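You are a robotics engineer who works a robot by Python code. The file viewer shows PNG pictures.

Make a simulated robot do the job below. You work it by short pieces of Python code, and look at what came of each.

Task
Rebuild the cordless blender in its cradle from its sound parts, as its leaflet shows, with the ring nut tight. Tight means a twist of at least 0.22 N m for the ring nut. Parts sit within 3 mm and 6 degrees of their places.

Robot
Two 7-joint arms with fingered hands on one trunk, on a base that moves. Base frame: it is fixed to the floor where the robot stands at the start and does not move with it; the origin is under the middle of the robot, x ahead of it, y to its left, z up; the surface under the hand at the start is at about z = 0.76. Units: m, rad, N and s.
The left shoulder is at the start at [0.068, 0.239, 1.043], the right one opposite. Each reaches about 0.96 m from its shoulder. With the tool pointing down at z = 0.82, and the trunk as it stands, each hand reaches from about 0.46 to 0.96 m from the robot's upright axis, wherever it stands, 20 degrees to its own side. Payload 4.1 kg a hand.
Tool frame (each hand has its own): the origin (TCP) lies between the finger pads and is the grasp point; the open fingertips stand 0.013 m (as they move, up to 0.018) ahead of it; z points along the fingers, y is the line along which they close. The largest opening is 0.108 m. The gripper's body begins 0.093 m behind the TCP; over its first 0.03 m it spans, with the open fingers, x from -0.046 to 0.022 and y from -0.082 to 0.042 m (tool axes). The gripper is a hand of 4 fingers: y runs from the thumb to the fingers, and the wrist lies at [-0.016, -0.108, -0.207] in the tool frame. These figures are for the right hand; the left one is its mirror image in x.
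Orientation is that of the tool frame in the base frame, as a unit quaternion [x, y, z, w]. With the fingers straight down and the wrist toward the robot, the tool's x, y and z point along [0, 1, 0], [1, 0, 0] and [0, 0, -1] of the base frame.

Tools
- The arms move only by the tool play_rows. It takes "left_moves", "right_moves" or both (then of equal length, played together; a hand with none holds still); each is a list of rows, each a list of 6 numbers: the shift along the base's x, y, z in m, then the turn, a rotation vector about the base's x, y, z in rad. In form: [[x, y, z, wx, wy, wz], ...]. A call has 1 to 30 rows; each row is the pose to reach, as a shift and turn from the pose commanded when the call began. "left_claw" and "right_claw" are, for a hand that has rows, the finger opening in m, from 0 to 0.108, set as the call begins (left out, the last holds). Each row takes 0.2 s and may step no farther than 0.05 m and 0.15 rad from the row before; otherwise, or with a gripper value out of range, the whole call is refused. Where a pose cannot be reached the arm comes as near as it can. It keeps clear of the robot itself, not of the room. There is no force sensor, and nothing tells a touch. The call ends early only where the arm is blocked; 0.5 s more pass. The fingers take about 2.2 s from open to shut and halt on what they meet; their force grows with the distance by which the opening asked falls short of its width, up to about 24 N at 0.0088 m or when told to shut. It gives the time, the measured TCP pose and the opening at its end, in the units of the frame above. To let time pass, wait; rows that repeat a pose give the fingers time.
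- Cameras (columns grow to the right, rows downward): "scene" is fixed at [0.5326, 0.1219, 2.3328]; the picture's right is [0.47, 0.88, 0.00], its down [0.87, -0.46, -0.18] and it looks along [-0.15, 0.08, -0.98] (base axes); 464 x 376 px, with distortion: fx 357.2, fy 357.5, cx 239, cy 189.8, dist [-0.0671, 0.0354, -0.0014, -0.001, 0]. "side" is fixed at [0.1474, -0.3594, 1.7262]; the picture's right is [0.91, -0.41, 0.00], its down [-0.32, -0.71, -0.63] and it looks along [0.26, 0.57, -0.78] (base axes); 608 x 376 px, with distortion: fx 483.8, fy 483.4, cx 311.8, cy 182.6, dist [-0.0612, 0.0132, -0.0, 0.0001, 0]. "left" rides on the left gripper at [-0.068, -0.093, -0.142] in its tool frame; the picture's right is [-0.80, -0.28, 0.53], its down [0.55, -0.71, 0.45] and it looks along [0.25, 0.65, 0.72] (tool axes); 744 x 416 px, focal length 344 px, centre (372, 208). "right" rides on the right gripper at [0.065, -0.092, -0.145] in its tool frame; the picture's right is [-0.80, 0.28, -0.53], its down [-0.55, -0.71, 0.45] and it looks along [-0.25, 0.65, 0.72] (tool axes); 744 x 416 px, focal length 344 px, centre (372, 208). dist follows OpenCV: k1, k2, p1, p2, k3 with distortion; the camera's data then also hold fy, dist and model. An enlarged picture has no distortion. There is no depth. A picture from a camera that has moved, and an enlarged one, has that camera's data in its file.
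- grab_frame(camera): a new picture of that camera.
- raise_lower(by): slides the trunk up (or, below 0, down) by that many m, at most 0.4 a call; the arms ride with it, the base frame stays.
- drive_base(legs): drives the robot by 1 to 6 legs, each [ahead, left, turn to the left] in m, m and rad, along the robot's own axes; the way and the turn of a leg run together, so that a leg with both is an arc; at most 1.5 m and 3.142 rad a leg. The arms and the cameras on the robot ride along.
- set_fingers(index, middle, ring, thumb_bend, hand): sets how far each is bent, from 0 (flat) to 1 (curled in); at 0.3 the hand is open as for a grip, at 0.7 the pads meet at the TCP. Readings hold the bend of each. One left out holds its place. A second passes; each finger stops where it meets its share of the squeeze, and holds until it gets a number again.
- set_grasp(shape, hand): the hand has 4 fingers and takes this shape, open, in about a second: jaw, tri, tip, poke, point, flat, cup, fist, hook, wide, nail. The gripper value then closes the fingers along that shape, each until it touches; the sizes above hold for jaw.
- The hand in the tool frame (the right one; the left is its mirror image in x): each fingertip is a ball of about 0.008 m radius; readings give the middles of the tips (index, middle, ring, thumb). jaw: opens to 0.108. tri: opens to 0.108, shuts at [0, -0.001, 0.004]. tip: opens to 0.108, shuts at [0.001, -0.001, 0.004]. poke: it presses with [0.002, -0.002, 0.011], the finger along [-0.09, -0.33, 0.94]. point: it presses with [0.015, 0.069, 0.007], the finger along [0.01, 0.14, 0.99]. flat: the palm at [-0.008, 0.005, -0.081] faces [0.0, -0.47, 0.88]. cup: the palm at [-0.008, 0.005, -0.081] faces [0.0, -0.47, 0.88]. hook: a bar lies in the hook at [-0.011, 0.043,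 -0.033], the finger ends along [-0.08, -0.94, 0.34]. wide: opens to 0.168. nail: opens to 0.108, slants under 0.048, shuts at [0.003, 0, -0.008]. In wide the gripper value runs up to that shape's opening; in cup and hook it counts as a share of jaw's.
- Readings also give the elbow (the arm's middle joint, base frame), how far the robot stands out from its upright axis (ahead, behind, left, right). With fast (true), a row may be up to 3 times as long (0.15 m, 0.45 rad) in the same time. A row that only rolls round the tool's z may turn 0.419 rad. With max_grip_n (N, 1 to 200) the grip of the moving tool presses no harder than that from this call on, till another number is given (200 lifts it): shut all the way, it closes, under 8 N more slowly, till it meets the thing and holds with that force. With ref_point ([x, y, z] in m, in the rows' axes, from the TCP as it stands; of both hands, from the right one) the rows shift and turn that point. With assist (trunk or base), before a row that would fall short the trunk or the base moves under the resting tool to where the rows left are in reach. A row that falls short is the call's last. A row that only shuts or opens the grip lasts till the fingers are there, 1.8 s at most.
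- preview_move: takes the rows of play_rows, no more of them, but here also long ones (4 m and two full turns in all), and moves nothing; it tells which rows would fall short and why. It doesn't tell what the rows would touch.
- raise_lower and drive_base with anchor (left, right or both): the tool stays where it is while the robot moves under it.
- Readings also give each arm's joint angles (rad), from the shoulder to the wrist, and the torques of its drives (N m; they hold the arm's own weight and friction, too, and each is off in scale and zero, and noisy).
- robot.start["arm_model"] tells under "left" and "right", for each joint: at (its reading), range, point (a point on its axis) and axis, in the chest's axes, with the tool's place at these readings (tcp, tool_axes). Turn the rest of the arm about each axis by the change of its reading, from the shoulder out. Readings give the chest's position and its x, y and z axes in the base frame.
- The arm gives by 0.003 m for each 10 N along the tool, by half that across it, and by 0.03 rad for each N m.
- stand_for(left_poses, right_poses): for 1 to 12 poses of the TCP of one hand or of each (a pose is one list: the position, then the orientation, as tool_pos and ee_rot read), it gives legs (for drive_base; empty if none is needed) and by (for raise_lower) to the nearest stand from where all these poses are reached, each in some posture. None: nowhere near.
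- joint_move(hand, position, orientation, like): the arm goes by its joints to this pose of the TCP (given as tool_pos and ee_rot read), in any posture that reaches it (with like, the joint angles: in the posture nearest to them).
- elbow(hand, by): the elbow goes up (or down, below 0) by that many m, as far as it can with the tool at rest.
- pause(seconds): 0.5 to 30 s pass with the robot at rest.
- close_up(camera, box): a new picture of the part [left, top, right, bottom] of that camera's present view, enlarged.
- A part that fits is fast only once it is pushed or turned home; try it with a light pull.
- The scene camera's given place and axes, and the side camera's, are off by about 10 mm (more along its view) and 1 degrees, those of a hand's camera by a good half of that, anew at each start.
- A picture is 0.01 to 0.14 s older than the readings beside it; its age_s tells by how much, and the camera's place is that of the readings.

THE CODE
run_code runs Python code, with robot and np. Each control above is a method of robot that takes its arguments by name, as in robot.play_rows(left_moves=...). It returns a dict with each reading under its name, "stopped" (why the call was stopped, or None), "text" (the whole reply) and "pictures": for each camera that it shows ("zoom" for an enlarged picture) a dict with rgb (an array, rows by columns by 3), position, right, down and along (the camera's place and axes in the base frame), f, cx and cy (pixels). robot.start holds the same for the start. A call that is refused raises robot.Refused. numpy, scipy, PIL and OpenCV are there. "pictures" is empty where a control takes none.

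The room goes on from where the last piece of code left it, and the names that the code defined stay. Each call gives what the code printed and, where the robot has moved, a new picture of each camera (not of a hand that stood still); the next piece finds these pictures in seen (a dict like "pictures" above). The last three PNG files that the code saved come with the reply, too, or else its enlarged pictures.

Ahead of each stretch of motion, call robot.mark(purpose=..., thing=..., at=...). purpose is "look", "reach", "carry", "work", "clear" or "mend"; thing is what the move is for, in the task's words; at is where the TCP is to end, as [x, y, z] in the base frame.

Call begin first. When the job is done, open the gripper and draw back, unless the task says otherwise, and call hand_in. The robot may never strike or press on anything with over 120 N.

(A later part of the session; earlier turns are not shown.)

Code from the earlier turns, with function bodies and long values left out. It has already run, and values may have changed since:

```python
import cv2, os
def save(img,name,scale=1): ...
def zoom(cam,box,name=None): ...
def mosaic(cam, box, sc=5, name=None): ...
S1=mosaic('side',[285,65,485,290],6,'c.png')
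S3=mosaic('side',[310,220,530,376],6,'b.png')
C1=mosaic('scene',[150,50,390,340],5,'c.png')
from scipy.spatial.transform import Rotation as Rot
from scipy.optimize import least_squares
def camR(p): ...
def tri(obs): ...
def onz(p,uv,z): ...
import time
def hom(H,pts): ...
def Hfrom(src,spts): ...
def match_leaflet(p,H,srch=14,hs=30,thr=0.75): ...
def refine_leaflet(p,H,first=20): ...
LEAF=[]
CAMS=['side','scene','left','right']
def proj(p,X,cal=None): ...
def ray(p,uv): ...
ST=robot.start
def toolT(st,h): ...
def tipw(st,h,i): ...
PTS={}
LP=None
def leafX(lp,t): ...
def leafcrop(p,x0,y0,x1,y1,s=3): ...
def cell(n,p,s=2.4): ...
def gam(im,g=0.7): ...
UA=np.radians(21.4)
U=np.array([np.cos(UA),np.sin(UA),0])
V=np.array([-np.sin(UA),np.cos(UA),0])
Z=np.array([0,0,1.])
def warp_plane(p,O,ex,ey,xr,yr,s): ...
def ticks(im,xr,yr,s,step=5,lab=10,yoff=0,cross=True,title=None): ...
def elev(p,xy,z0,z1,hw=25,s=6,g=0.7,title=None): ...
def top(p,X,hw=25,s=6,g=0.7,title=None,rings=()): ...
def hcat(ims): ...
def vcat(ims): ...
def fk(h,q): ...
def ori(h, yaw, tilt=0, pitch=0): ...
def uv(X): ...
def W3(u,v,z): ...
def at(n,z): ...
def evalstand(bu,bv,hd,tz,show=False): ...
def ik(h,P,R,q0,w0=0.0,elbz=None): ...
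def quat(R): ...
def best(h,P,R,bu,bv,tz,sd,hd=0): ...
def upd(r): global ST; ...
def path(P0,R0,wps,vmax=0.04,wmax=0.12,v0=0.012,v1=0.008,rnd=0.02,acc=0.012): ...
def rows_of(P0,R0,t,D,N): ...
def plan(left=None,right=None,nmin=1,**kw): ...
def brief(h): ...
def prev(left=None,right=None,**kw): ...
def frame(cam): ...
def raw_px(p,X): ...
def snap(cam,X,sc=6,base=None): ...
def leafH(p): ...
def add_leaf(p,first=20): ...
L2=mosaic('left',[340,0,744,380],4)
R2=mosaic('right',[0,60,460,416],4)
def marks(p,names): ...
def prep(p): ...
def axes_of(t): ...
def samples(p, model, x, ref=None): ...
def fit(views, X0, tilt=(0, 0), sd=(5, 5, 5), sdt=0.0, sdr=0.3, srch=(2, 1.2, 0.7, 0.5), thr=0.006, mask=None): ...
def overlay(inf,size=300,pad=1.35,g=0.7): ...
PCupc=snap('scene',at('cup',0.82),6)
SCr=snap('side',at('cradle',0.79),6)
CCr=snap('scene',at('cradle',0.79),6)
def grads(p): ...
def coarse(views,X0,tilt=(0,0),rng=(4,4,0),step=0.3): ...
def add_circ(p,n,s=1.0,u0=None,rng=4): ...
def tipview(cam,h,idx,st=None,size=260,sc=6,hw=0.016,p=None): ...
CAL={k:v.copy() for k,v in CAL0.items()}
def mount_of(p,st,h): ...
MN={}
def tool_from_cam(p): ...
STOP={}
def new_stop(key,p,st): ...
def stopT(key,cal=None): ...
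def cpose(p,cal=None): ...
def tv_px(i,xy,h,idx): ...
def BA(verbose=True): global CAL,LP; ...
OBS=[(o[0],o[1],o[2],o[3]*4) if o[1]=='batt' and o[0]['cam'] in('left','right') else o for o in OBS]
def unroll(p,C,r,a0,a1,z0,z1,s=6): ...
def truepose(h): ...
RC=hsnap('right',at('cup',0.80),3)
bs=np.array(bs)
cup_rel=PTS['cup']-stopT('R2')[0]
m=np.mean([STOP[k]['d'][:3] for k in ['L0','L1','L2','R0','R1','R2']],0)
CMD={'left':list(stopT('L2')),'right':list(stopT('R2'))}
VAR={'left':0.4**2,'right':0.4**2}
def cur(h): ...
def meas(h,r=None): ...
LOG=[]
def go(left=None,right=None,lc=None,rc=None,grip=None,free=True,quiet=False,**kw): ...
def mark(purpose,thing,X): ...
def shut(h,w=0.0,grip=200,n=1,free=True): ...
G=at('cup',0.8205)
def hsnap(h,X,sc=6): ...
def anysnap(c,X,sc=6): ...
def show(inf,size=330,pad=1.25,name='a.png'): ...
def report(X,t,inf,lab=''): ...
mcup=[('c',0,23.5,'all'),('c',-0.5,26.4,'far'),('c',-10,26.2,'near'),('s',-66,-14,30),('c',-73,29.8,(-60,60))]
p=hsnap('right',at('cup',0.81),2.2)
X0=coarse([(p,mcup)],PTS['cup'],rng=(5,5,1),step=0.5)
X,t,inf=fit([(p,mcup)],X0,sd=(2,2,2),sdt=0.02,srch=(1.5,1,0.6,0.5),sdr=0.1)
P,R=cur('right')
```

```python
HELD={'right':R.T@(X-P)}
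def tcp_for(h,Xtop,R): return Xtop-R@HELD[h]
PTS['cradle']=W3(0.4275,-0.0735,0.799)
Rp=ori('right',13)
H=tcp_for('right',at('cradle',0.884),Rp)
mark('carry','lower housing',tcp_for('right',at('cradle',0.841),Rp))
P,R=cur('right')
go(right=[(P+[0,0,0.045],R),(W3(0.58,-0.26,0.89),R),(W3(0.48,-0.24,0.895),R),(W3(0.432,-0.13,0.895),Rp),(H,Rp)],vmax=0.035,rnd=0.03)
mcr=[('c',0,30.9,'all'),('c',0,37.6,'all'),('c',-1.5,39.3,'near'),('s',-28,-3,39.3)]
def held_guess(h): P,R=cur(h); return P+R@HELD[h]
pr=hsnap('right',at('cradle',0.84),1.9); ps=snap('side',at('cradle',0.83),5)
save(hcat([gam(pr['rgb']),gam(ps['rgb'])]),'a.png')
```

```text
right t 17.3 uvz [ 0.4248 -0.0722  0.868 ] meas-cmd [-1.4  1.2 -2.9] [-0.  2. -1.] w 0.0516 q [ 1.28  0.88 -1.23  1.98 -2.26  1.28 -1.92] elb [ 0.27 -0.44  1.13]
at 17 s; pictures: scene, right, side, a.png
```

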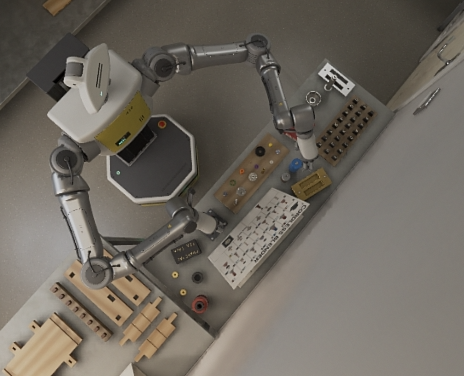

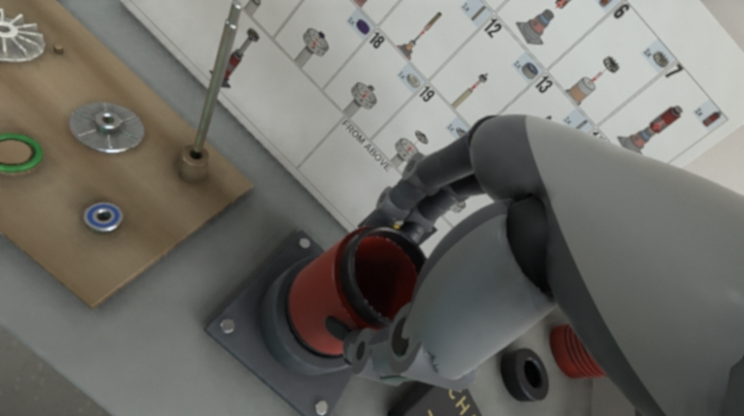

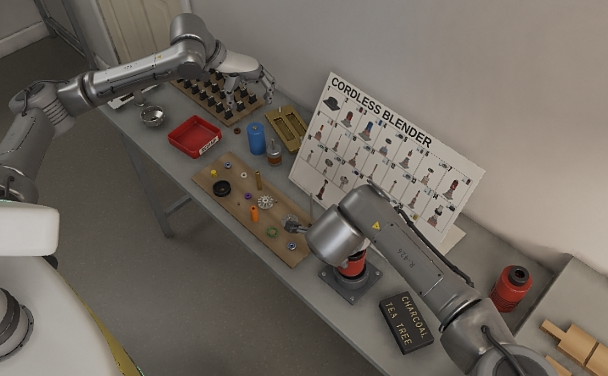

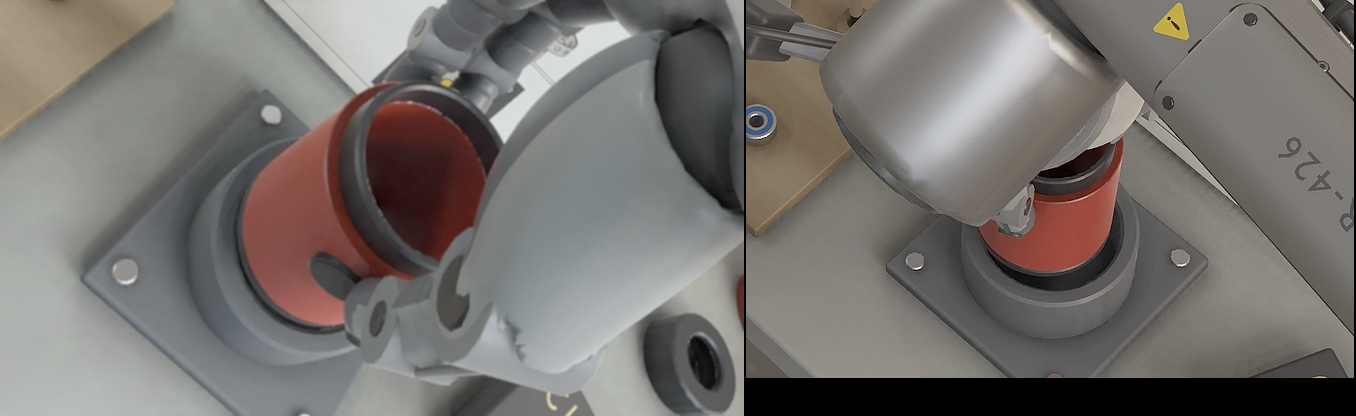

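```python
def localize(h,keep=True,sc=2.5,verbose=True):
    key=(h,ST['t']); p=mosaic(h,[0,0,744,416],sc); p['cam']=h; p['stop']=key
    H,ms=refine_leaflet(p,leafH(p),24)
    if len(ms)<8: print('no leaflet'); return p
    t=np.array([m[0] for m in ms]); u=np.array([m[1] for m in ms]); X=leafX(LP,t); sg=p['f']*0.0004*np.sqrt(max(1,len(t)/12))
    def res(d):
        cal=dict(CAL); cal[key]=d; return np.r_[d/np.array([.0008]*3+[.0015]*3),((proj(p,X,cal)-u)/sg).ravel()]
    s=least_squares(res,np.zeros(6),x_scale=1e-3); STOP[key]['d']=s.x
    if verbose: print('localize',h,len(ms),'d uvz mm',(uv(s.x[:3])*1e3).round(1),(s.x[3:]*1e3).round(1),'rms',np.sqrt((s.fun[6:]**2).mean()).round(2))
    if keep: LEAF.append((p,ms))
    return p
pl=localize('right')
mcrT=[('c',0,31.6,'all'),('c',0,37.4,'all')]
X,t,inf=fit([(SCr,mcrT+[('c',-1,30.6,'all'),('s',-25,-4,39.3)]),(CCr,[('c',-1,30.6,'all')]),(R2,[('c',-1,30.6,'all'),('c',0,37.4,'all')])],PTS['cradle'],sd=(2,2,2),srch=(1.0,0.6,0.5,0.4),sdr=0.5); report(X,t,inf,'cradle')
ims=[overlay(i,330,1.1) for i in inf]
for p in (pl,ps):
    for b in bs:
        m=[('c',0,3.8,'all')]; X0=W3(*b); X0=onz(SCr,proj(SCr,coarse([(SCr,m)],X0,rng=(3,3,0),step=0.15))[0],0.7685); X1=coarse([(p,m)],X0,rng=(3,3,0),step=0.15); X1,_,i1=fit([(p,m)],X1,sd=(3,3,0),srch=(0.6,0.4)); print(p['cam'],(uv(X1-X0)*1e3).round(1),i1[0]['frac'].round(2),end='; ')
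print()
mside=[('c',-10,26.2,(0,80)),('s',-66,-14,30),('c',-73,29.8,(-70,70))]
X2,t2,inf2=fit([(pr,mcup),(ps,mside)],held_guess('right'),sd=(2,2,2),sdt=0.02,srch=(1.5,1,0.6,0.5),sdr=0.15); report(X2,t2,inf2,'cup'); print('guess',uv(held_guess('right')))
save(vcat([hcat(ims),hcat([overlay(i,400,1.3) for i in inf2])]),'a.png')
```

```text
localize right 66 d uvz mm [-0.5  0.3 -0.1] [ 0.7  1.  -0.7] rms 0.31
cradle uvz [ 0.428  -0.0741  0.7999] tilt deg uv [ 0. -0.] [('side', 0.74, [0.56, 0.15, 0.02, -0.3]), ('scene', 0.9, [0.02]), ('right', 0.48, [-0.11, 0.11])]
right [0.3 0.2 0. ] 0.76; right [ 0.1 -0.7  0. ] 0.95; right [-2.1 -0.2  0. ] 0.36; right [ 0.4 -0.6  0. ] 0.88; side [0.3 0.2 0. ] 0.98; side [-0.1  2.1  0. ] 0.0; side [0.2 0.1 0. ] 0.98; side [ 0.5  0.4 -0. ] 0.22; 
cup uvz [ 0.4254 -0.0721  0.8814] tilt deg uv [ 0.21 -0.65] [('right', 0.57, [-0.21, 0.14, -0.25, 0.12, -0.05]), ('side', 0.61, [-0.21, -0.01, -0.3])]
guess [ 0.4263 -0.0724  0.8813]
at 17 s; pictures: a.png
```

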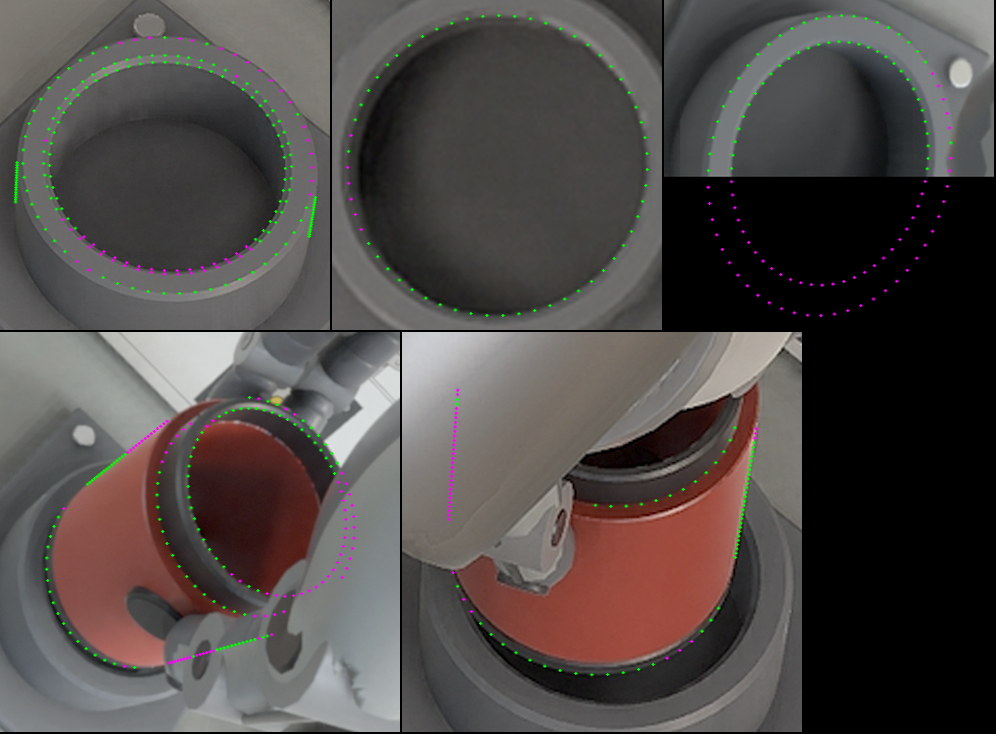

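```python
AX=W3(0.428,-0.0741,0); PTS['cradle']=AX+[0,0,0.7999]
def ax(z): return AX+[0,0,z]
def aligned(h,X,t,dz,target,frac=1.0):
    # X: measured origin of held part, t: its tilt; dz: offset along its axis of the point to bring to target
    P,R=cur(h); d=STOP[(h,ST['t'])]; a=axes_of(t)[2]; B=X+a*dz
    w=np.cross(a,Z)*frac; Q=Rot.from_rotvec(w).as_matrix()
    return np.array(target)+Q@(P-B),Q@R
Pn,Rn=aligned('right',X2,t2,-0.074,ax(0.802),0.7)
go(right=[(Pn,Rn)],nmin=2)
def m_cup(Xg):
    pl=localize('right'); pr=hsnap('right',Xg-[0,0,0.04],1.9); ps=snap('side',Xg-[0,0,0.05],5)
    X2,t2,inf2=fit([(pr,mcup),(ps,mside)],Xg,sd=(2,2,2),sdt=0.02,srch=(1.5,1,0.6,0.5),sdr=0.15); report(X2,t2,inf2,'cup'); print('foot-axis mm',(uv(X2-0.074*axes_of(t2)[2]-AX)*1e3).round(1)); show(inf2,400,1.3); return X2,t2
X2,t2=m_cup(ax(0.876))
```

```text
right t 18.2 uvz [ 0.4274 -0.0748  0.8628] meas-cmd [-0.1 -0.7  0.5] [-0. -1. -1.] w 0.0516 q [ 1.27  0.88 -1.24  1.97 -2.28  1.27 -1.92] elb [ 0.27 -0.44  1.13]
localize right 60 d uvz mm [-1.  -0.2  0. ] [ 0.8  0.1 -0.9] rms 0.31
cup uvz [ 0.4275 -0.0752  0.8763] tilt deg uv [-0.01 -0.21] [('right', 0.59, [-0.18, 0.16, -0.25, 0.13, -0.02]), ('side', 0.65, [-0.1, 0.16, -0.19])]
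foot-axis mm [ -0.5  -0.8 802.3]
at 18 s; pictures: scene, right, side, a.png
```

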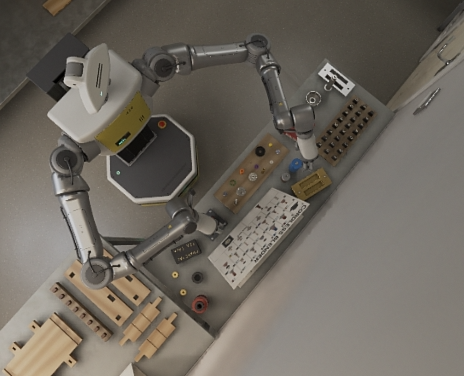

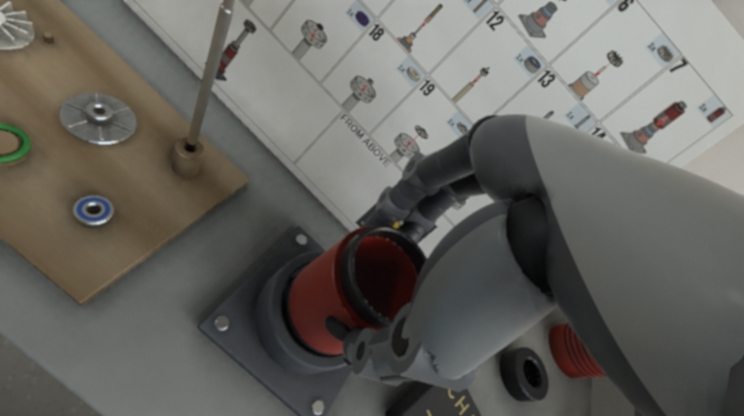

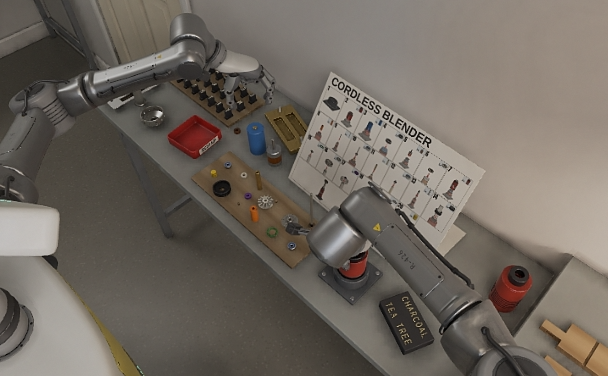

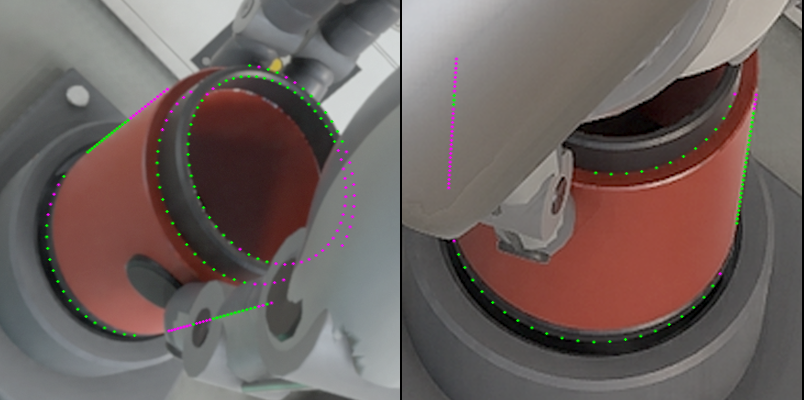

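```python
Pn,Rn=aligned('right',X2,t2,-0.074,ax(0.799),0.5)
go(right=[(Pn,Rn),(Pn-[0,0,0.0325],Rn)],vmax=0.008,v0=0.003,v1=0.003,rnd=0.002,free=False)
print(LOG[-3][4],LOG[-1][4])
X2,t2=m_cup(ax(0.843))
```

```text
right t 19.7 uvz [ 0.4279 -0.0739  0.8271] meas-cmd [ 1.1 -0.6  1.1] [ 1.  0. -0.] w 0.0516 q [ 1.23  0.85 -1.26  1.95 -2.35  1.24 -1.91] elb [ 0.27 -0.44  1.11]
[19.04  6.19 10.02  0.21  0.1  -0.41 -0.11] [19.43  6.72 10.39  0.91  0.11 -0.52 -0.08]
localize right 51 d uvz mm [-1.5 -0.5 -0.4] [ 1.4  0.4 -1.1] rms 0.37
cup uvz [ 0.4285 -0.0752  0.8412] tilt deg uv [ 0.4  -0.45] [('right', 0.54, [-0.08, 0.21, -0.24, 0.09, 0.06]), ('side', 0.42, [-0.07, 0.4, -0.02])]
foot-axis mm [ -0.   -0.5 767.2]
at 20 s; pictures: scene, right, side, a.png
```

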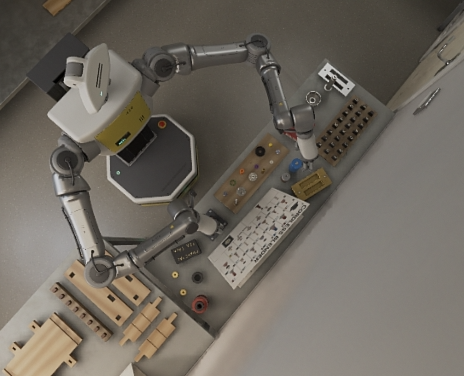

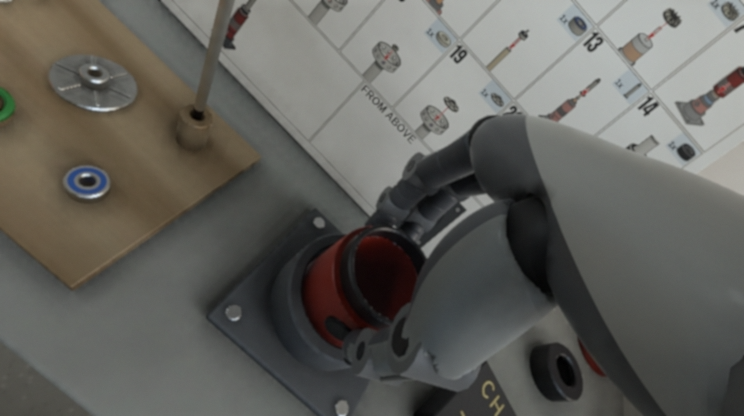

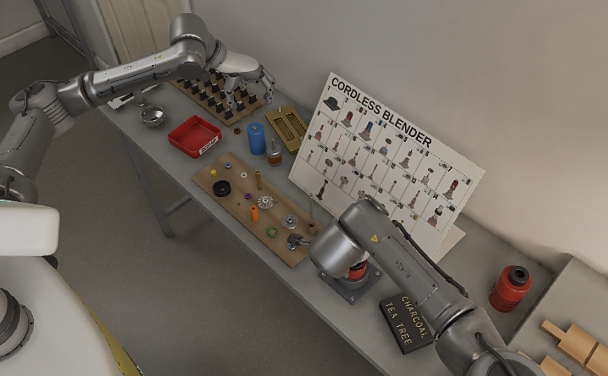

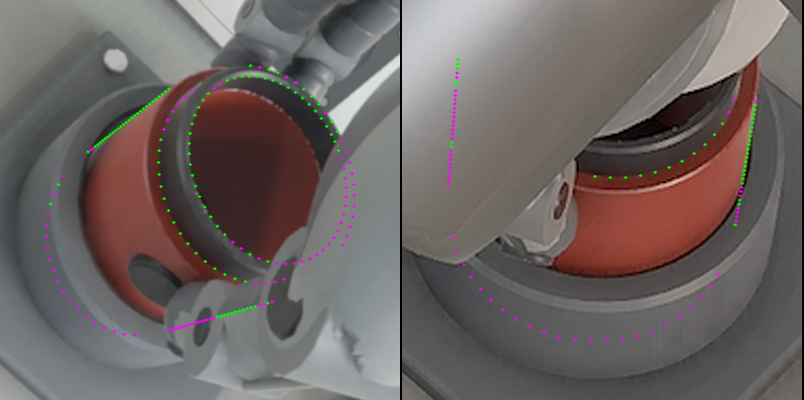

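```python
HANDPTS=np.array([[0.012,0.07,0.005],[-0.012,0.07,0.005],[0.0,-0.07,0.005],[0.025,0.06,-0.05],[-0.04,0.06,-0.05],[-0.051,0.0,-0.09],[0.025,-0.06,-0.06],[-0.03,-0.07,-0.06],[0.08,-0.092,-0.145],[0,0,0.013]])
def handpts(h,P,R):
    q=HANDPTS.copy()
    if h=='left': q[:,0]*=-1
    return P+q@R.T
def leafdist(X):
    R=Rot.from_rotvec(LP[3:6]).as_matrix(); c=(np.atleast_2d(X)-LP[:3])@R
    return np.sqrt(np.maximum(np.abs(c[:,0])-0.211,0)**2+np.maximum(np.abs(c[:,1])-0.152,0)**2+c[:,2]**2)
def fakepic(h,P,R):
    t,M=MN[h]; Rc=R@M; return dict(cam=h,position=P+R@t,right=Rc[:,0],down=Rc[:,1],along=Rc[:,2],f=344,cx=372,cy=208)
def chest(): return np.array(ST['chest position']),np.array(ST['chest axes']).T
def ikw(h,P,R,q0=None,**k):
    c,A=chest(); q,e,m,pts=ik(h,A.T@(P-c),A.T@R,ST[h+'_joint angles'] if q0 is None else q0,**k); return q,e,m,c+pts@A.T
def observers(zs,camz,az,dist,yaws,tilts):
    for yaw in yaws:
        for tilt in tilts:
            R=ori('right',yaw,tilt); C=ax(camz)+dist*(-U*np.cos(np.radians(az))-V*np.sin(np.radians(az))); P=C-R@MN['right'][0]
            u=proj(fakepic('right',P,R),np.array([ax(z) for z in zs])); hp=handpts('right',P,R); q,e,m,pts=ikw('right',P,R,w0=0.15)
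            print(yaw,tilt,'tcp',uv(P).round(3),'px',u.round(0).tolist(),'leaf',leafdist(hp).min().round(3),'axis',np.linalg.norm((hp-AX)[:,:2],axis=1).min().round(3),'low',hp[:,2].min().round(3),'ik',round(e,3),q.round(1),uv(pts[3]).round(2))
observers([0.84,0.96],1.0,75,0.26,[-40,-25,-10],[45,55,65])
```

```text
-40 45 tcp [ 0.468 -0.341  0.852] px [[-246.0, 707.0], [-1733.0, 1021.0]] leaf 0.156 axis 0.22 low 0.839 ik 0.0 [ 0.3  1.2 -0.4  2.  -2.5  0.8 -1.3] [ 0.02 -0.6   1.02]
-40 55 tcp [ 0.484 -0.322  0.864] px [[-84.0, 722.0], [-841.0, 868.0]] leaf 0.134 axis 0.2 low 0.851 ik 0.0 [ 0.1  1.  -0.1  1.9 -2.5  0.8 -1.5] [-0.   -0.56  0.93]
-40 65 tcp [ 0.498 -0.305  0.88 ] px [[43.0, 747.0], [-454.0, 823.0]] leaf 0.116 axis 0.183 low 0.865 ik 0.0 [ 0.1  0.8 -0.   1.9 -2.5  0.7 -1.7] [-0.01 -0.52  0.88]
-25 45 tcp [ 0.468 -0.313  0.852] px [[-73.0, 470.0], [-581.0, 389.0]] leaf 0.131 axis 0.207 low 0.839 ik 0.0 [ 0.5  1.4 -0.7  1.9 -2.2  0.5 -1.6] [ 0.05 -0.6   1.08]
-25 55 tcp [ 0.479 -0.29   0.864] px [[39.0, 502.0], [-304.0, 441.0]] leaf 0.109 axis 0.183 low 0.851 ik 0.0 [ 0.4  1.3 -0.5  1.8 -2.2  0.4 -1.6] [ 0.04 -0.6   1.03]
-25 65 tcp [ 0.488 -0.27   0.88 ] px [[132.0, 533.0], [-131.0, 479.0]] leaf 0.093 axis 0.162 low 0.865 ik 0.0 [ 0.3  1.2 -0.5  1.8 -2.1  0.3 -1.7] [ 0.03 -0.58  1.  ]
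-10 45 tcp [ 0.461 -0.286  0.852] px [[46.0, 338.0], [-218.0, 202.0]] leaf 0.094 axis 0.199 low 0.839 ik 0.0 [ 0.5  1.3 -0.8  1.7 -1.6  0.3 -2.4] [ 0.06 -0.6   1.06]
-10 55 tcp [ 0.465 -0.261  0.864] px [[128.0, 375.0], [-78.0, 272.0]] leaf 0.073 axis 0.173 low 0.851 ik 0.0 [ 0.3  1.1 -0.4  1.7 -1.5  0.5 -2.6] [ 0.03 -0.57  0.96]
-10 65 tcp [ 0.469 -0.239  0.88 ] px [[200.0, 406.0], [26.0, 322.0]] leaf 0.057 axis 0.151 low 0.865 ik 0.0 [ 1.1  1.4 -1.5  1.7 -2.1 -0.2 -1.4] [ 0.12 -0.58  1.15]
at 20 s; pictures: none, as the robot has not moved
```

```python
observers([0.84,0.96],1.0,58,0.26,[-15,-5,5],[45,55,65])
print()
observers([0.84,0.96],0.97,62,0.27,[-5,5,15],[60,75,90])
```

```text
-15 45 tcp [ 0.394 -0.264  0.852] px [[121.0, 270.0], [-55.0, 125.0]] leaf 0.113 axis 0.184 low 0.839 ik 0.0 [ 0.4  1.4 -0.7  2.  -2.2  0.4 -1.6] [ 0.02 -0.61  1.09]
-15 55 tcp [ 0.4   -0.24   0.864] px [[187.0, 306.0], [37.0, 192.0]] leaf 0.1 axis 0.157 low 0.851 ik 0.0 [ 0.3  1.3 -0.6  2.  -2.1  0.3 -1.7] [ 0.01 -0.61  1.05]
-15 65 tcp [ 0.406 -0.218  0.88 ] px [[248.0, 336.0], [111.0, 241.0]] leaf 0.091 axis 0.134 low 0.865 ik 0.0 [ 0.2  1.3 -0.6  2.  -2.1  0.2 -1.8] [ 0.01 -0.6   1.02]
-5 45 tcp [ 0.387 -0.246  0.852] px [[177.0, 228.0], [47.0, 81.0]] leaf 0.1 axis 0.168 low 0.839 ik 0.0 [ 0.9  1.5 -1.3  2.  -2.   0.1 -1.8] [ 0.07 -0.6   1.15]
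-5 55 tcp [ 0.389 -0.221  0.864] px [[233.0, 262.0], [113.0, 142.0]] leaf 0.093 axis 0.142 low 0.851 ik 0.0 [ 0.9  1.5 -1.4  2.  -2.  -0.  -1.7] [ 0.08 -0.6   1.15]
-5 65 tcp [ 0.391 -0.199  0.88 ] px [[286.0, 290.0], [170.0, 189.0]] leaf 0.092 axis 0.119 low 0.865 ik 0.0 [ 0.8  1.4 -1.3  1.9 -2.  -0.2 -1.6] [ 0.08 -0.6   1.13]
5 45 tcp [ 0.377 -0.23   0.852] px [[229.0, 196.0], [131.0, 47.0]] leaf 0.096 axis 0.139 low 0.839 ik 0.0 [ 0.2  1.2 -0.4  1.9 -1.5  0.6 -2.7] [ 0.01 -0.59  1.  ]
5 55 tcp [ 0.375 -0.205  0.864] px [[277.0, 226.0], [179.0, 102.0]] leaf 0.098 axis 0.115 low 0.851 ik 0.0 [ 1.3  1.4 -1.8  1.9 -2.3 -0.2 -1.4] [ 0.13 -0.57  1.2 ]
5 65 tcp [ 0.373 -0.183  0.88 ] px [[324.0, 251.0], [224.0, 145.0]] leaf 0.108 axis 0.094 low 0.865 ik 0.0 [ 1.2  1.4 -1.7  1.9 -2.3 -0.3 -1.4] [ 0.12 -0.58  1.17]

-5 60 tcp [ 0.401 -0.228  0.841] px [[213.0, 268.0], [70.0, 147.0]] leaf 0.076 axis 0.145 low 0.828 ik 0.0 [ 0.9  1.4 -1.5  1.9 -2.1 -0.2 -1.6] [ 0.1  -0.59  1.14]
-5 75 tcp [ 0.404 -0.198  0.87 ] px [[295.0, 310.0], [166.0, 219.0]] leaf 0.076 axis 0.114 low 0.844 ik 0.0 [ 0.8  1.4 -1.4  1.8 -2.1 -0.4 -1.5] [ 0.1  -0.59  1.11]
-5 90 tcp [ 0.406 -0.176  0.905] px [[378.0, 342.0], [248.0, 269.0]] leaf 0.092 axis 0.092 low 0.854 ik 0.0 [ 0.7  1.3 -1.3  1.8 -2.1 -0.5 -1.4] [ 0.1  -0.58  1.07]
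5 60 tcp [ 0.385 -0.212  0.841] px [[259.0, 226.0], [141.0, 100.0]] leaf 0.079 axis 0.124 low 0.828 ik 0.0 [ 1.2  1.4 -1.8  1.8 -2.3 -0.3 -1.4] [ 0.13 -0.57  1.17]
5 75 tcp [ 0.382 -0.182  0.87 ] px [[331.0, 264.0], [215.0, 168.0]] leaf 0.095 axis 0.096 low 0.844 ik 0.0 [ 1.   1.3 -1.6  1.8 -2.3 -0.5 -1.3] [ 0.13 -0.57  1.14]
5 90 tcp [ 0.38  -0.16   0.905] px [[405.0, 291.0], [284.0, 215.0]] leaf 0.105 axis 0.078 low 0.854 ik 0.0 [ 0.9  1.3 -1.5  1.8 -2.2 -0.6 -1.2] [ 0.13 -0.57  1.1 ]
15 60 tcp [ 0.366 -0.199  0.841] px [[303.0, 191.0], [204.0, 60.0]] leaf 0.096 axis 0.097 low 0.828 ik 0.0 [ 1.4  1.3 -2.   1.8 -2.5 -0.5 -1.2] [ 0.16 -0.55  1.19]
15 75 tcp [ 0.358 -0.17   0.87 ] px [[367.0, 223.0], [261.0, 121.0]] leaf 0.107 axis 0.07 low 0.844 ik 0.0 [ 1.2  1.3 -1.8  1.8 -2.4 -0.6 -1.2] [ 0.16 -0.56  1.16]
15 90 tcp [ 0.353 -0.149  0.905] px [[435.0, 245.0], [318.0, 165.0]] leaf 0.123 axis 0.052 low 0.854 ik 0.0 [ 1.   1.3 -1.6  1.8 -2.4 -0.7 -1.1] [ 0.15 -0.56  1.12]
at 20 s; pictures: none, as the robot has not moved
```

```python
def armpts(h,q):
    c,A=chest(); p,R,pts,axs=fk(h,q)
    s=np.linalg.lstsq(np.c_[axs[4],-axs[5]],pts[5]-pts[4],rcond=None)[0]; fe=pts[4]+s[0]*axs[4]
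    s=np.linalg.lstsq(np.c_[axs[5],-axs[6]],pts[6]-pts[5],rcond=None)[0]; w=pts[5]+s[0]*axs[5]
    return c+np.array([pts[3],(pts[3]+fe)/2,fe,w])@A.T
def simulate(h,wps,every=3,**kw):
    P0,R0=cur(h); rows=np.array(plan(**{h:wps},**kw)[h+'_moves']); q=np.array(ST[h+'_joint angles'])
    for i,r in enumerate(rows):
        P=P0+r[:3]; R=Rot.from_rotvec(r[3:]).as_matrix()@R0; q,e,m,_=ikw(h,P,R,q,w0=1.0); hp=handpts(h,P,R)
        if i%every==every-1 or i==len(rows)-1:
            a=armpts(h,q); print(i,uv(P).round(3),'leaf',leafdist(hp).min().round(3),'e',round(e,3),'q',q.round(1),'elbow',uv(a[0]).round(2),'fore',uv(a[2]).round(2),'wrist',uv(a[3]).round(2))
def pv(left=None,right=None,**kw):
    a=plan(left,right,**kw); r=robot.preview_move(**a); print(len(list(a.values())[0]),'rows:',[l for l in r['text'].split('\n') if 'fingertips' not in l])
OB1=(W3(0.40,-0.245,0.875),ori('right',-14,53))
P,R=cur('right')
w=[(P+[0,0,0.05],R),(W3(0.42,-0.13,0.90),ori('right',0,15)),OB1]
simulate('right',w); pv(right=w)
```

```text
2 [ 0.426 -0.09   0.884] leaf 0.07 e 0.0 q [ 1.3  0.9 -1.2  2.  -2.2  1.2 -1.9] elbow [ 0.26 -0.46  1.14] fore [ 0.38 -0.15  1.12] wrist [ 0.32 -0.14  1.09]
5 [ 0.417 -0.146  0.896] leaf 0.081 e 0.0 q [ 1.1  1.2 -1.1  2.1 -2.2  1.  -1.7] elbow [ 0.19 -0.54  1.14] fore [ 0.35 -0.25  1.12] wrist [ 0.3  -0.23  1.08]
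8 [ 0.407 -0.203  0.884] leaf 0.086 e 0.0 q [ 0.8  1.4 -1.   2.1 -2.3  0.6 -1.5] elbow [ 0.1  -0.59  1.13] fore [ 0.32 -0.36  1.07] wrist [ 0.28 -0.33  1.03]
11 [ 0.401 -0.24   0.876] leaf 0.103 e 0.0 q [ 0.6  1.5 -0.9  2.1 -2.3  0.3 -1.4] elbow [ 0.05 -0.61  1.12] fore [ 0.3  -0.41  1.03] wrist [ 0.26 -0.38  0.99]
12 [ 0.4   -0.245  0.875] leaf 0.107 e 0.0 q [ 0.6  1.5 -0.9  2.1 -2.3  0.3 -1.4] elbow [ 0.04 -0.61  1.12] fore [ 0.3  -0.42  1.02] wrist [ 0.25 -0.39  0.99]
13 rows: ['every row is in reach']
at 20 s; pictures: scene, side
```

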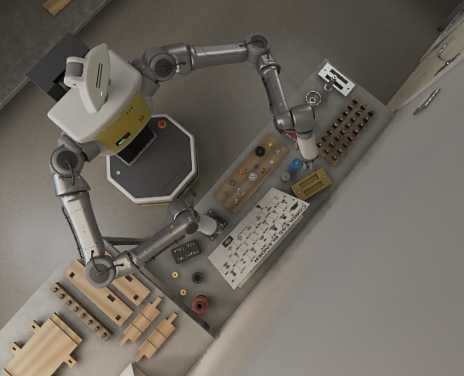

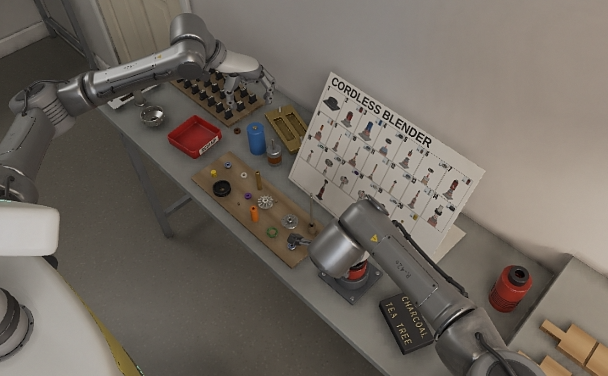

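```python
P,R=cur('right')
mark('work','lower housing (press home)',P-[0,0,0.0025])
go(right=[(P-[0,0,0.0025],R)],nmin=2,free=False)
Xg=ax(0.841); pr=hsnap('right',Xg-[0,0,0.04],1.9); ps=snap('side',Xg-[0,0,0.03],5)
X,t,inf=fit([(ps,[('c',-10,26.2,(0,80)),('c',-0.5,26.3,(0,60))])],Xg,sd=(0.1,0.1,2),srch=(1.5,1,0.6),sdr=0.1); report(X,t,inf,'pressed')
mark('clear','lower housing',OB1[0])
go(right=[(P,R)],rc=0.082,free=False)
go(right=w,rc=0.082)
pl=localize('left')
mbat=[('c',0,21.4,'all'),('c',4,5.0,'all'),('s',-75,-3,22.5),('c',-81,22.4,(-60,60))]
PB=hsnap('left',at('batt',0.82),3.5); PBs=snap('side',at('batt',0.81),6)
X,t,inf=fit([(PB,mbat),(PBs,mbat),(L2,mbat),(R2,mbat)],at('batt',0.8402),sd=(2,2,2),srch=(1.5,1,0.6,0.5),sdr=0.3); report(X,t,inf,'batt'); show(inf,300); PTS['battT']=X
```

```text
right t 20.6 uvz [ 0.4279 -0.0739  0.8246] meas-cmd [-0.1 -1.   2.5] [ 2. -0.  0.] w 0.0516 q [ 1.22  0.86 -1.27  1.95 -2.35  1.24 -1.9 ] elb [ 0.27 -0.44  1.11]
pressed uvz [ 0.428  -0.0742  0.8397] tilt deg uv [0. 0.] [('side', 0.61, [0.06, -0.01])]
right t 21.3 uvz [ 0.4279 -0.0739  0.8271] meas-cmd [-0.7 -1.2  0.2] [2. 0. 0.] w 0.0559 q [ 1.22  0.85 -1.27  1.95 -2.35  1.24 -1.9 ] elb [ 0.27 -0.44  1.11]
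right t 25.3 uvz [ 0.4008 -0.2451  0.8757] meas-cmd [ 0.9 -0.1  0.8] [ 4.  1. -2.] w 0.0824 q [ 0.53  1.48 -0.84  2.06 -2.34  0.26 -1.37] elb [ 0.04 -0.61  1.12]
localize left 43 d uvz mm [-0.3 -0.2 -0. ] [0.3 0.4 0.2] rms 0.21
batt uvz [0.5422 0.3636 0.8408] tilt deg uv [ 0. -0.] [('left', 0.95, [1.34, 0.91, 0.35, 0.04]), ('side', 0.86, [1.22, 0.84, -0.05, -0.65]), ('left', 0.94, [1.39, 0.8, 0.34, -0.46]), ('right', 0.6, [-0.26, 0.83, 0.34, -0.14])]
at 25 s; pictures: scene, right, side, a.png
```

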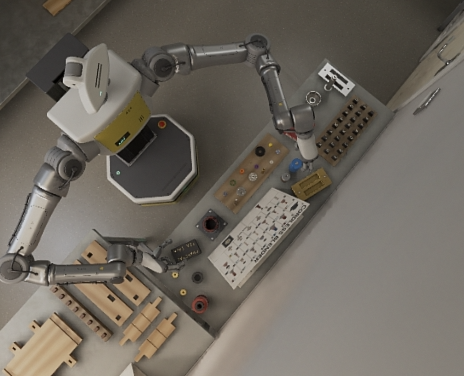

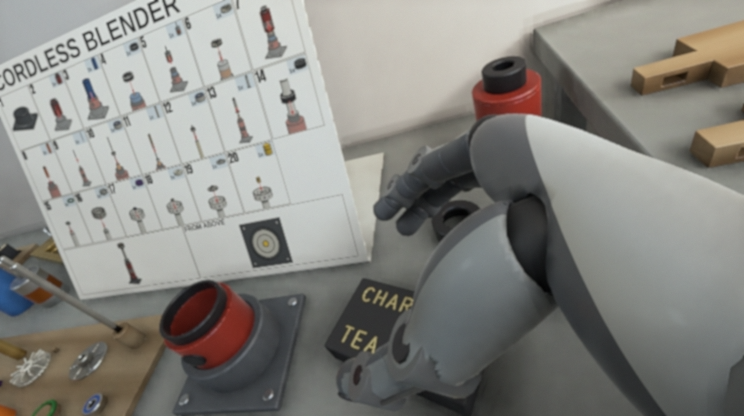

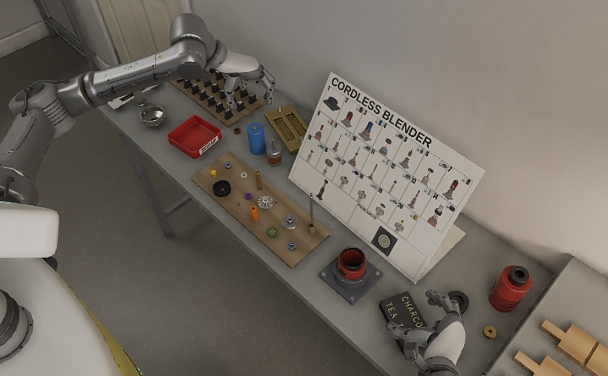

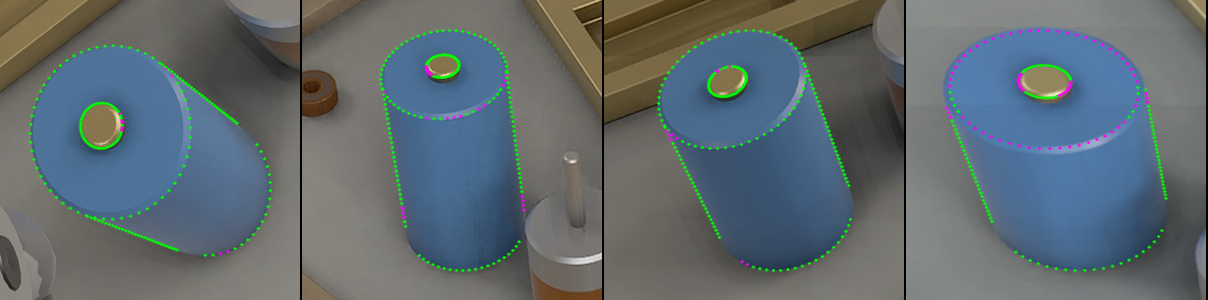

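```python
pl=localize('right')
mcupT=[('c',0,23.5,'all'),('c',-0.5,26.4,'far'),('c',-10,26.2,'near'),('s',-36,-14,30)]
pr=hsnap('right',ax(0.83),3.5); ps=snap('side',ax(0.83),6); pc=snap('scene',ax(0.83),6)
X,t,inf=fit([(pr,mcupT),(ps,mcupT),(pc,mcupT[:2])],ax(0.841),sd=(2,2,2),sdt=0.005,srch=(1.5,1,0.6,0.5),sdr=0.2); report(X,t,inf,'cup'); CUP=X
save(hcat([overlay(i,280,1.2) for i in inf]+[unroll(ps,X,0.031,-40,40,0.80,0.84)]),'a.png')
r=BA(False); print({c:CAL[c] for c in CAMS}); print([round(float(np.sqrt((q**2).mean())),2) for q in r])
X,t,inf=fit([(pr,mcupT),(ps,mcupT),(pc,mcupT[:2])],ax(0.841),sd=(2,2,2),sdt=0.005,srch=(1.5,1,0.6,0.5),sdr=0.2); report(X,t,inf,'cup'); CUP=X
mbat=[('c',0,22.7,'all'),('c',4,5.85,'all'),('s',-75,-3,22.8),('c',-81,22.3,(-60,60))]
X,t,inf=fit([(PB,mbat),(PBs,mbat),(L2,mbat)],PTS['battT'],sd=(2,2,2),srch=(1.5,1,0.6,0.5),sdr=0.3); report(X,t,inf,'batt'); PTS['battT']=X
def sync(h):
    P,R=stopT((h,ST['t'])); CMD[h]=[P,R]; VAR[h]=0.3**2
sync('left'); sync('right')
```

```text
localize right 229 d uvz mm [-1.9  0.7  0.4] [ 0.5 -0.5 -1.1] rms 0.15
cup uvz [ 0.4274 -0.0749  0.8408] tilt deg uv [0.05 0.21] [('right', 0.72, [-0.08, 0.31, -0.38, 0.04]), ('side', 0.94, [0.04, 0.22, -0.19, 0.11]), ('scene', 0.94, [0.26, 0.1])]
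Traceback (most recent call last):
  File "code37", line 7, in <module>
    r=BA(False); print({c:CAL[c] for c in CAMS}); print([round(float(np.sqrt((q**2).mean())),2) for q in r])
  File "code25", line 38, in BA
    names=sorted({o[1] for o in OBS}); keys=sorted({p['stop'] for p,_ in LEAF if 'stop' in p}|{o[0]['stop'] for o in OBS if 'stop' in o[0]}|{t[1] for t in TIPS})
                                            ~~~~~~^^^^^^^^^^^^^^^^^^^^^^^^^^^^^^^^^^^^^^^^^^^^^^^^^^^^^^^^^^^^^^^^^^^^^^^^^^^^^^^^^^^^^^^^^^^^^^^^^^^^^^^^^^^^^^^
TypeError: '<' not supported between instances of 'tuple' and 'str'
at 25 s; pictures: a.png
```

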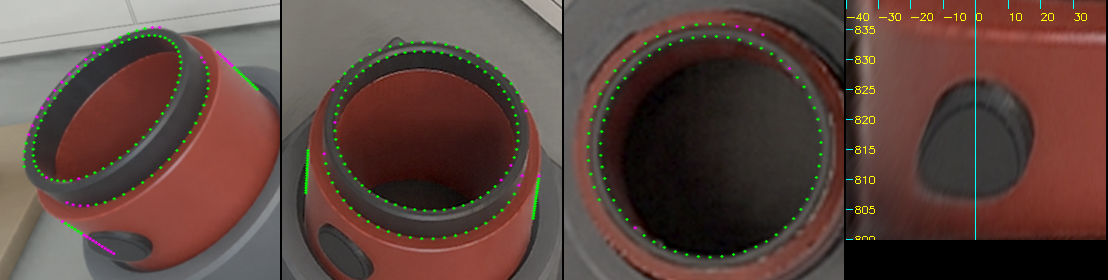

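```python
def rekey():
    for p in [q for q,_ in LEAF]+[o[0] for o in OBS]:
        if isinstance(p.get('stop'),tuple):
            k=p['stop']; s='%s%.1f'%(k[0][0].upper(),k[1]); STOP[s]=STOP[k]; p['stop']=s
            S=STOP[k]; P,R=stopT(k)
            S['P']=(S['rd'][0]+S['cm'][0])/2; S['R']=Rot.from_matrix(np.array([S['rd'][1],S['cm'][1]])).mean().as_matrix(); S['d']=np.r_[P-S['P'],Rot.from_matrix(R@S['R'].T).as_rotvec()]
rekey(); t0=time.time(); r=BA(True); print(time.time()-t0)
X,t,inf=fit([(pr,mcupT),(ps,mcupT),(pc,mcupT[:2])],ax(0.841),sd=(2,2,2),sdt=0.005,srch=(1.5,1,0.6,0.5),sdr=0.2); report(X,t,inf,'cup'); CUP=X
mbat=[('c',0,22.7,'all'),('c',4,5.85,'all'),('s',-75,-3,22.8),('c',-81,22.3,(-60,60))]
X,t,inf=fit([(PB,mbat),(PBs,mbat),(L2,mbat)],PTS['battT'],sd=(2,2,2),srch=(1.5,1,0.6,0.5),sdr=0.3); report(X,t,inf,'batt'); PTS['battT']=X
def sync(h):
    P,R=stopT((h,ST['t'])); CMD[h]=[P,R]; VAR[h]=0.3**2
sync('left'); sync('right'); print(uv(cur('left')[0]))
```

```text
side [-0.0023 -0.0018  0.0002  0.0082 -0.0093  0.0101]
scene [ 0.0021 -0.0032 -0.0088 -0.0308  0.0252  0.0026]
left [-0.0108 -0.0033 -0.0042 -0.0049  0.0001  0.0051]
right [-0.0013 -0.005  -0.0029 -0.0085 -0.0079  0.0009]
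rms [0.71, 0.24, 0.41, 0.8, 0.11, 0.42]
L0 read-true [ 0.3 -0.5  0.3] [-0.5  0.4 -0.3] cam-true [-0.1  0.4  0.8] [-0.1  1.   1.2]
L1 read-true [-0.1 -0.6  0.3] [ 0.4  1.6 -0.5] cam-true [ 0.3  0.7 -0. ] [ 0.3 -1.  -1.7]
L2 read-true [-0.1 -0.4 -0.6] [-0.9 -1.3  0.2] cam-true [-1.5  0.8 -0.8] [-0.   0.4 -0.1]
L25.3 read-true [-0.  -0.6  1.1] [-1.1 -1.7 -0.2] cam-true [-0.3  0.2 -0.4] [1.8 1.1 0.1]
R0 read-true [ 1.2 -1.4  1.4] [-0.   0.5 -1.1] cam-true [-0.7 -0.  -0.7] [ 1.1  0.  -1.4]
R1 read-true [-0.7 -0.4 -0.1] [-0.1 -1.4  0.8] cam-true [-0.9  1.6 -0.8] [0.4 0.2 0.2]
R17.3 read-true [-0.2 -0.5  0.4] [ 1.  -1.2  0. ] cam-true [-0.3 -0.  -0.8] [-1.  -0.1  0.8]
R18.2 read-true [ 1.  -1.3  0.6] [-0.9 -1.6  0.4] cam-true [-0.5  1.2 -0.2] [0.5 1.3 0.4]
R19.7 read-true [1.1 0.1 1.3] [-0.6 -1.5  0.8] cam-true [-0.1  1.5 -0.6] [-1.  1.  1.]
R2 read-true [-1.  -1.9  0.1] [ 0.6  2.  -1.4] cam-true [-0.   1.6 -0.2] [-0.9  0.1 -0.5]
R25.3 read-true [1.3 0.3 0. ] [ 0.  -0.2 -0.6] cam-true [ 1.3 -0.6 -0.8] [ 0.9  0.6 -0.2]
13.454952955245972
cup uvz [ 0.428 -0.075  0.841] tilt deg uv [0.05 0.2 ] [('right', 0.68, [-0.12, 0.32, -0.39, 0.02]), ('side', 0.94, [0.03, 0.21, -0.21, 0.08]), ('scene', 0.94, [0.24, 0.0])]
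batt uvz [0.5426 0.3636 0.8409] tilt deg uv [-0. -0.] [('left', 0.97, [0.07, 0.05, 0.05, 0.11]), ('side', 0.89, [0.03, -0.04, -0.35, -0.71]), ('left', 0.93, [0.11, -0.04, 0.04, -0.46])]
[0.5402 0.3623 0.9318]
at 25 s; pictures: none, as the robot has not moved
```

```python
def inhand(h,X):
    P,R=stopT((h,ST['t'])); return R.T@(X-P)
G=PTS['battT'].copy(); G[2]=0.8405
mark('reach','battery',G)
R=ori('left',-25)
go(left=[(G+[0,0,0.04],R),(G,R)],lc=0.062,vmax=0.025,v1=0.005)
shut('left',0.0,grip=15)
print(ST['left_fingertips'])
p=hsnap('left',G-[0,0,0.02],2.6); ps=snap('side',G-[0,0,0.03],6)
X,t,inf=fit([(p,mbat),(ps,mbat)],coarse([(p,mbat),(ps,mbat)],PTS['battT'],rng=(3,3,0),step=0.4),sd=(2,2,1),sdt=0.02,srch=(1.5,1,0.6,0.5),sdr=0.15); report(X,t,inf,'batt'); show(inf,400,1.4)
HELD['left']=inhand('left',X); print(HELD)
```

```text
left t 26.9 uvz [0.5434 0.3627 0.8394] meas-cmd [ 1.5 -1.5 -2. ] [-2.  0. -3.] w 0.0613 q [ 0.64  1.04 -0.59  1.73  1.09 -1.06  0.2 ] elb [0.13 0.53 1.01]
left t 28.4 uvz [0.5436 0.3624 0.8392] meas-cmd [ 0.5 -0.8 -0.4] [ 0. -1. -1.] w 0.0417 q [ 0.64  1.04 -0.59  1.74  1.09 -1.06  0.2 ] elb [0.12 0.54 1.01]
[[-0.0092, 0.0259, 0.0036], [0.0089, 0.0262, 0.0037], [0.0272, -0.0078, -0.0603], [0.0023, -0.0332, 0.0026]]
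batt uvz [0.541  0.3637 0.8415] tilt deg uv [-0.14 -0.1 ] [('left', 0.69, [0.14, 0.11, 0.11, 0.23]), ('side', 0.82, [0.08, -0.08, -0.35, -0.37])]
{'right': array([-0.0006,  0.0014, -0.0134]), 'left': array([ 0.    , -0.0029, -0.0023])}
at 28 s; pictures: scene, left, side, a.png
```

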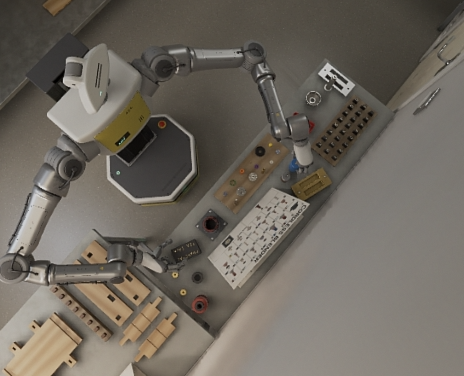

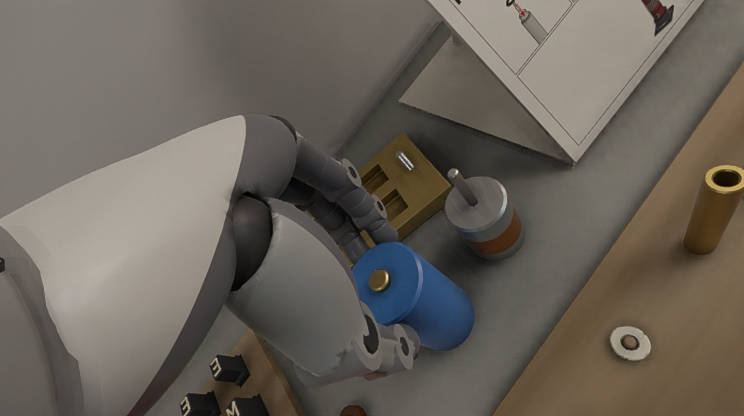

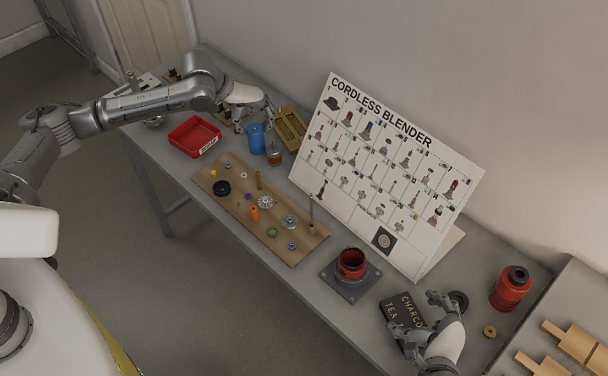

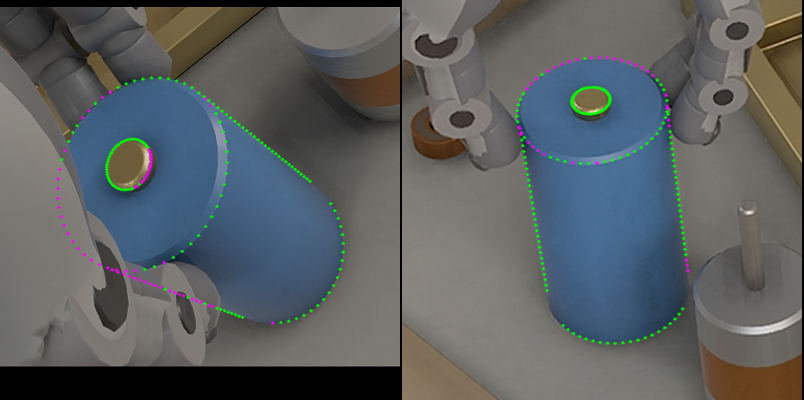

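```python
AX=W3(0.428,-0.075,0)
Rp=ori('left',-40); H=tcp_for('left',ax(0.929),Rp)
mark('carry','battery',tcp_for('left',ax(0.853),Rp))
P,R=cur('left')
go(left=[(P+[0,0,0.10],R),(W3(0.44,0.24,0.975),ori('left',-30)),(W3(0.385,0.08,0.97),ori('left',-36)),(H+[0,0,0.025],Rp),(H,Rp)],rnd=0.04)
def views(X,cams,scs={'left':2.6,'right':3,'side':6,'scene':6}): return {c:anysnap(c,X,scs[c]) for c in cams}
pl=localize('left'); pl=localize('right',keep=False)
Xg=held_guess('left'); vs=views(Xg-[0,0,0.045],['left','right','side'],{'left':2.2,'right':2.2,'side':5})
vv=[(vs[c],mbat) for c in vs]
X,t,inf=fit(vv,Xg,sd=(2,2,2),sdt=0.02,srch=(2,1.5,1,0.6,0.5),sdr=0.2); report(X,t,inf,'batt'); show(inf,400,1.4); print('foot-axis',(uv(X-0.082*axes_of(t)[2]-AX)*1e3).round(1))
```

```text
left t 33.5 uvz [ 0.4293 -0.0746  0.9271] meas-cmd [-0.9  2.3  0.4] [-0. -3.  1.] w 0.0383 q [ 1.08  0.47 -0.98  2.05  0.76 -1.49  0.87] elb [0.28 0.32 1.01]
localize left 29 d uvz mm [ 0.4 -0.2  0.5] [-0.   1.4  1.3] rms 1.28
localize right 147 d uvz mm [-0.2 -0.4 -0.2] [-0.1 -0.2 -0.3] rms 0.2
batt uvz [ 0.4275 -0.0738  0.9303] tilt deg uv [-0.21 -0.74] [('left', 0.68, [0.06, 0.05, -0.08, -0.01]), ('right', 0.59, [-0.34, -0.02, -0.22, 0.15]), ('side', 0.79, [-0.04, -0.11, 0.03, -0.25])]
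foot-axis [ -0.2   2.3 848.3]
at 33 s; pictures: scene, left, side, a.png
```

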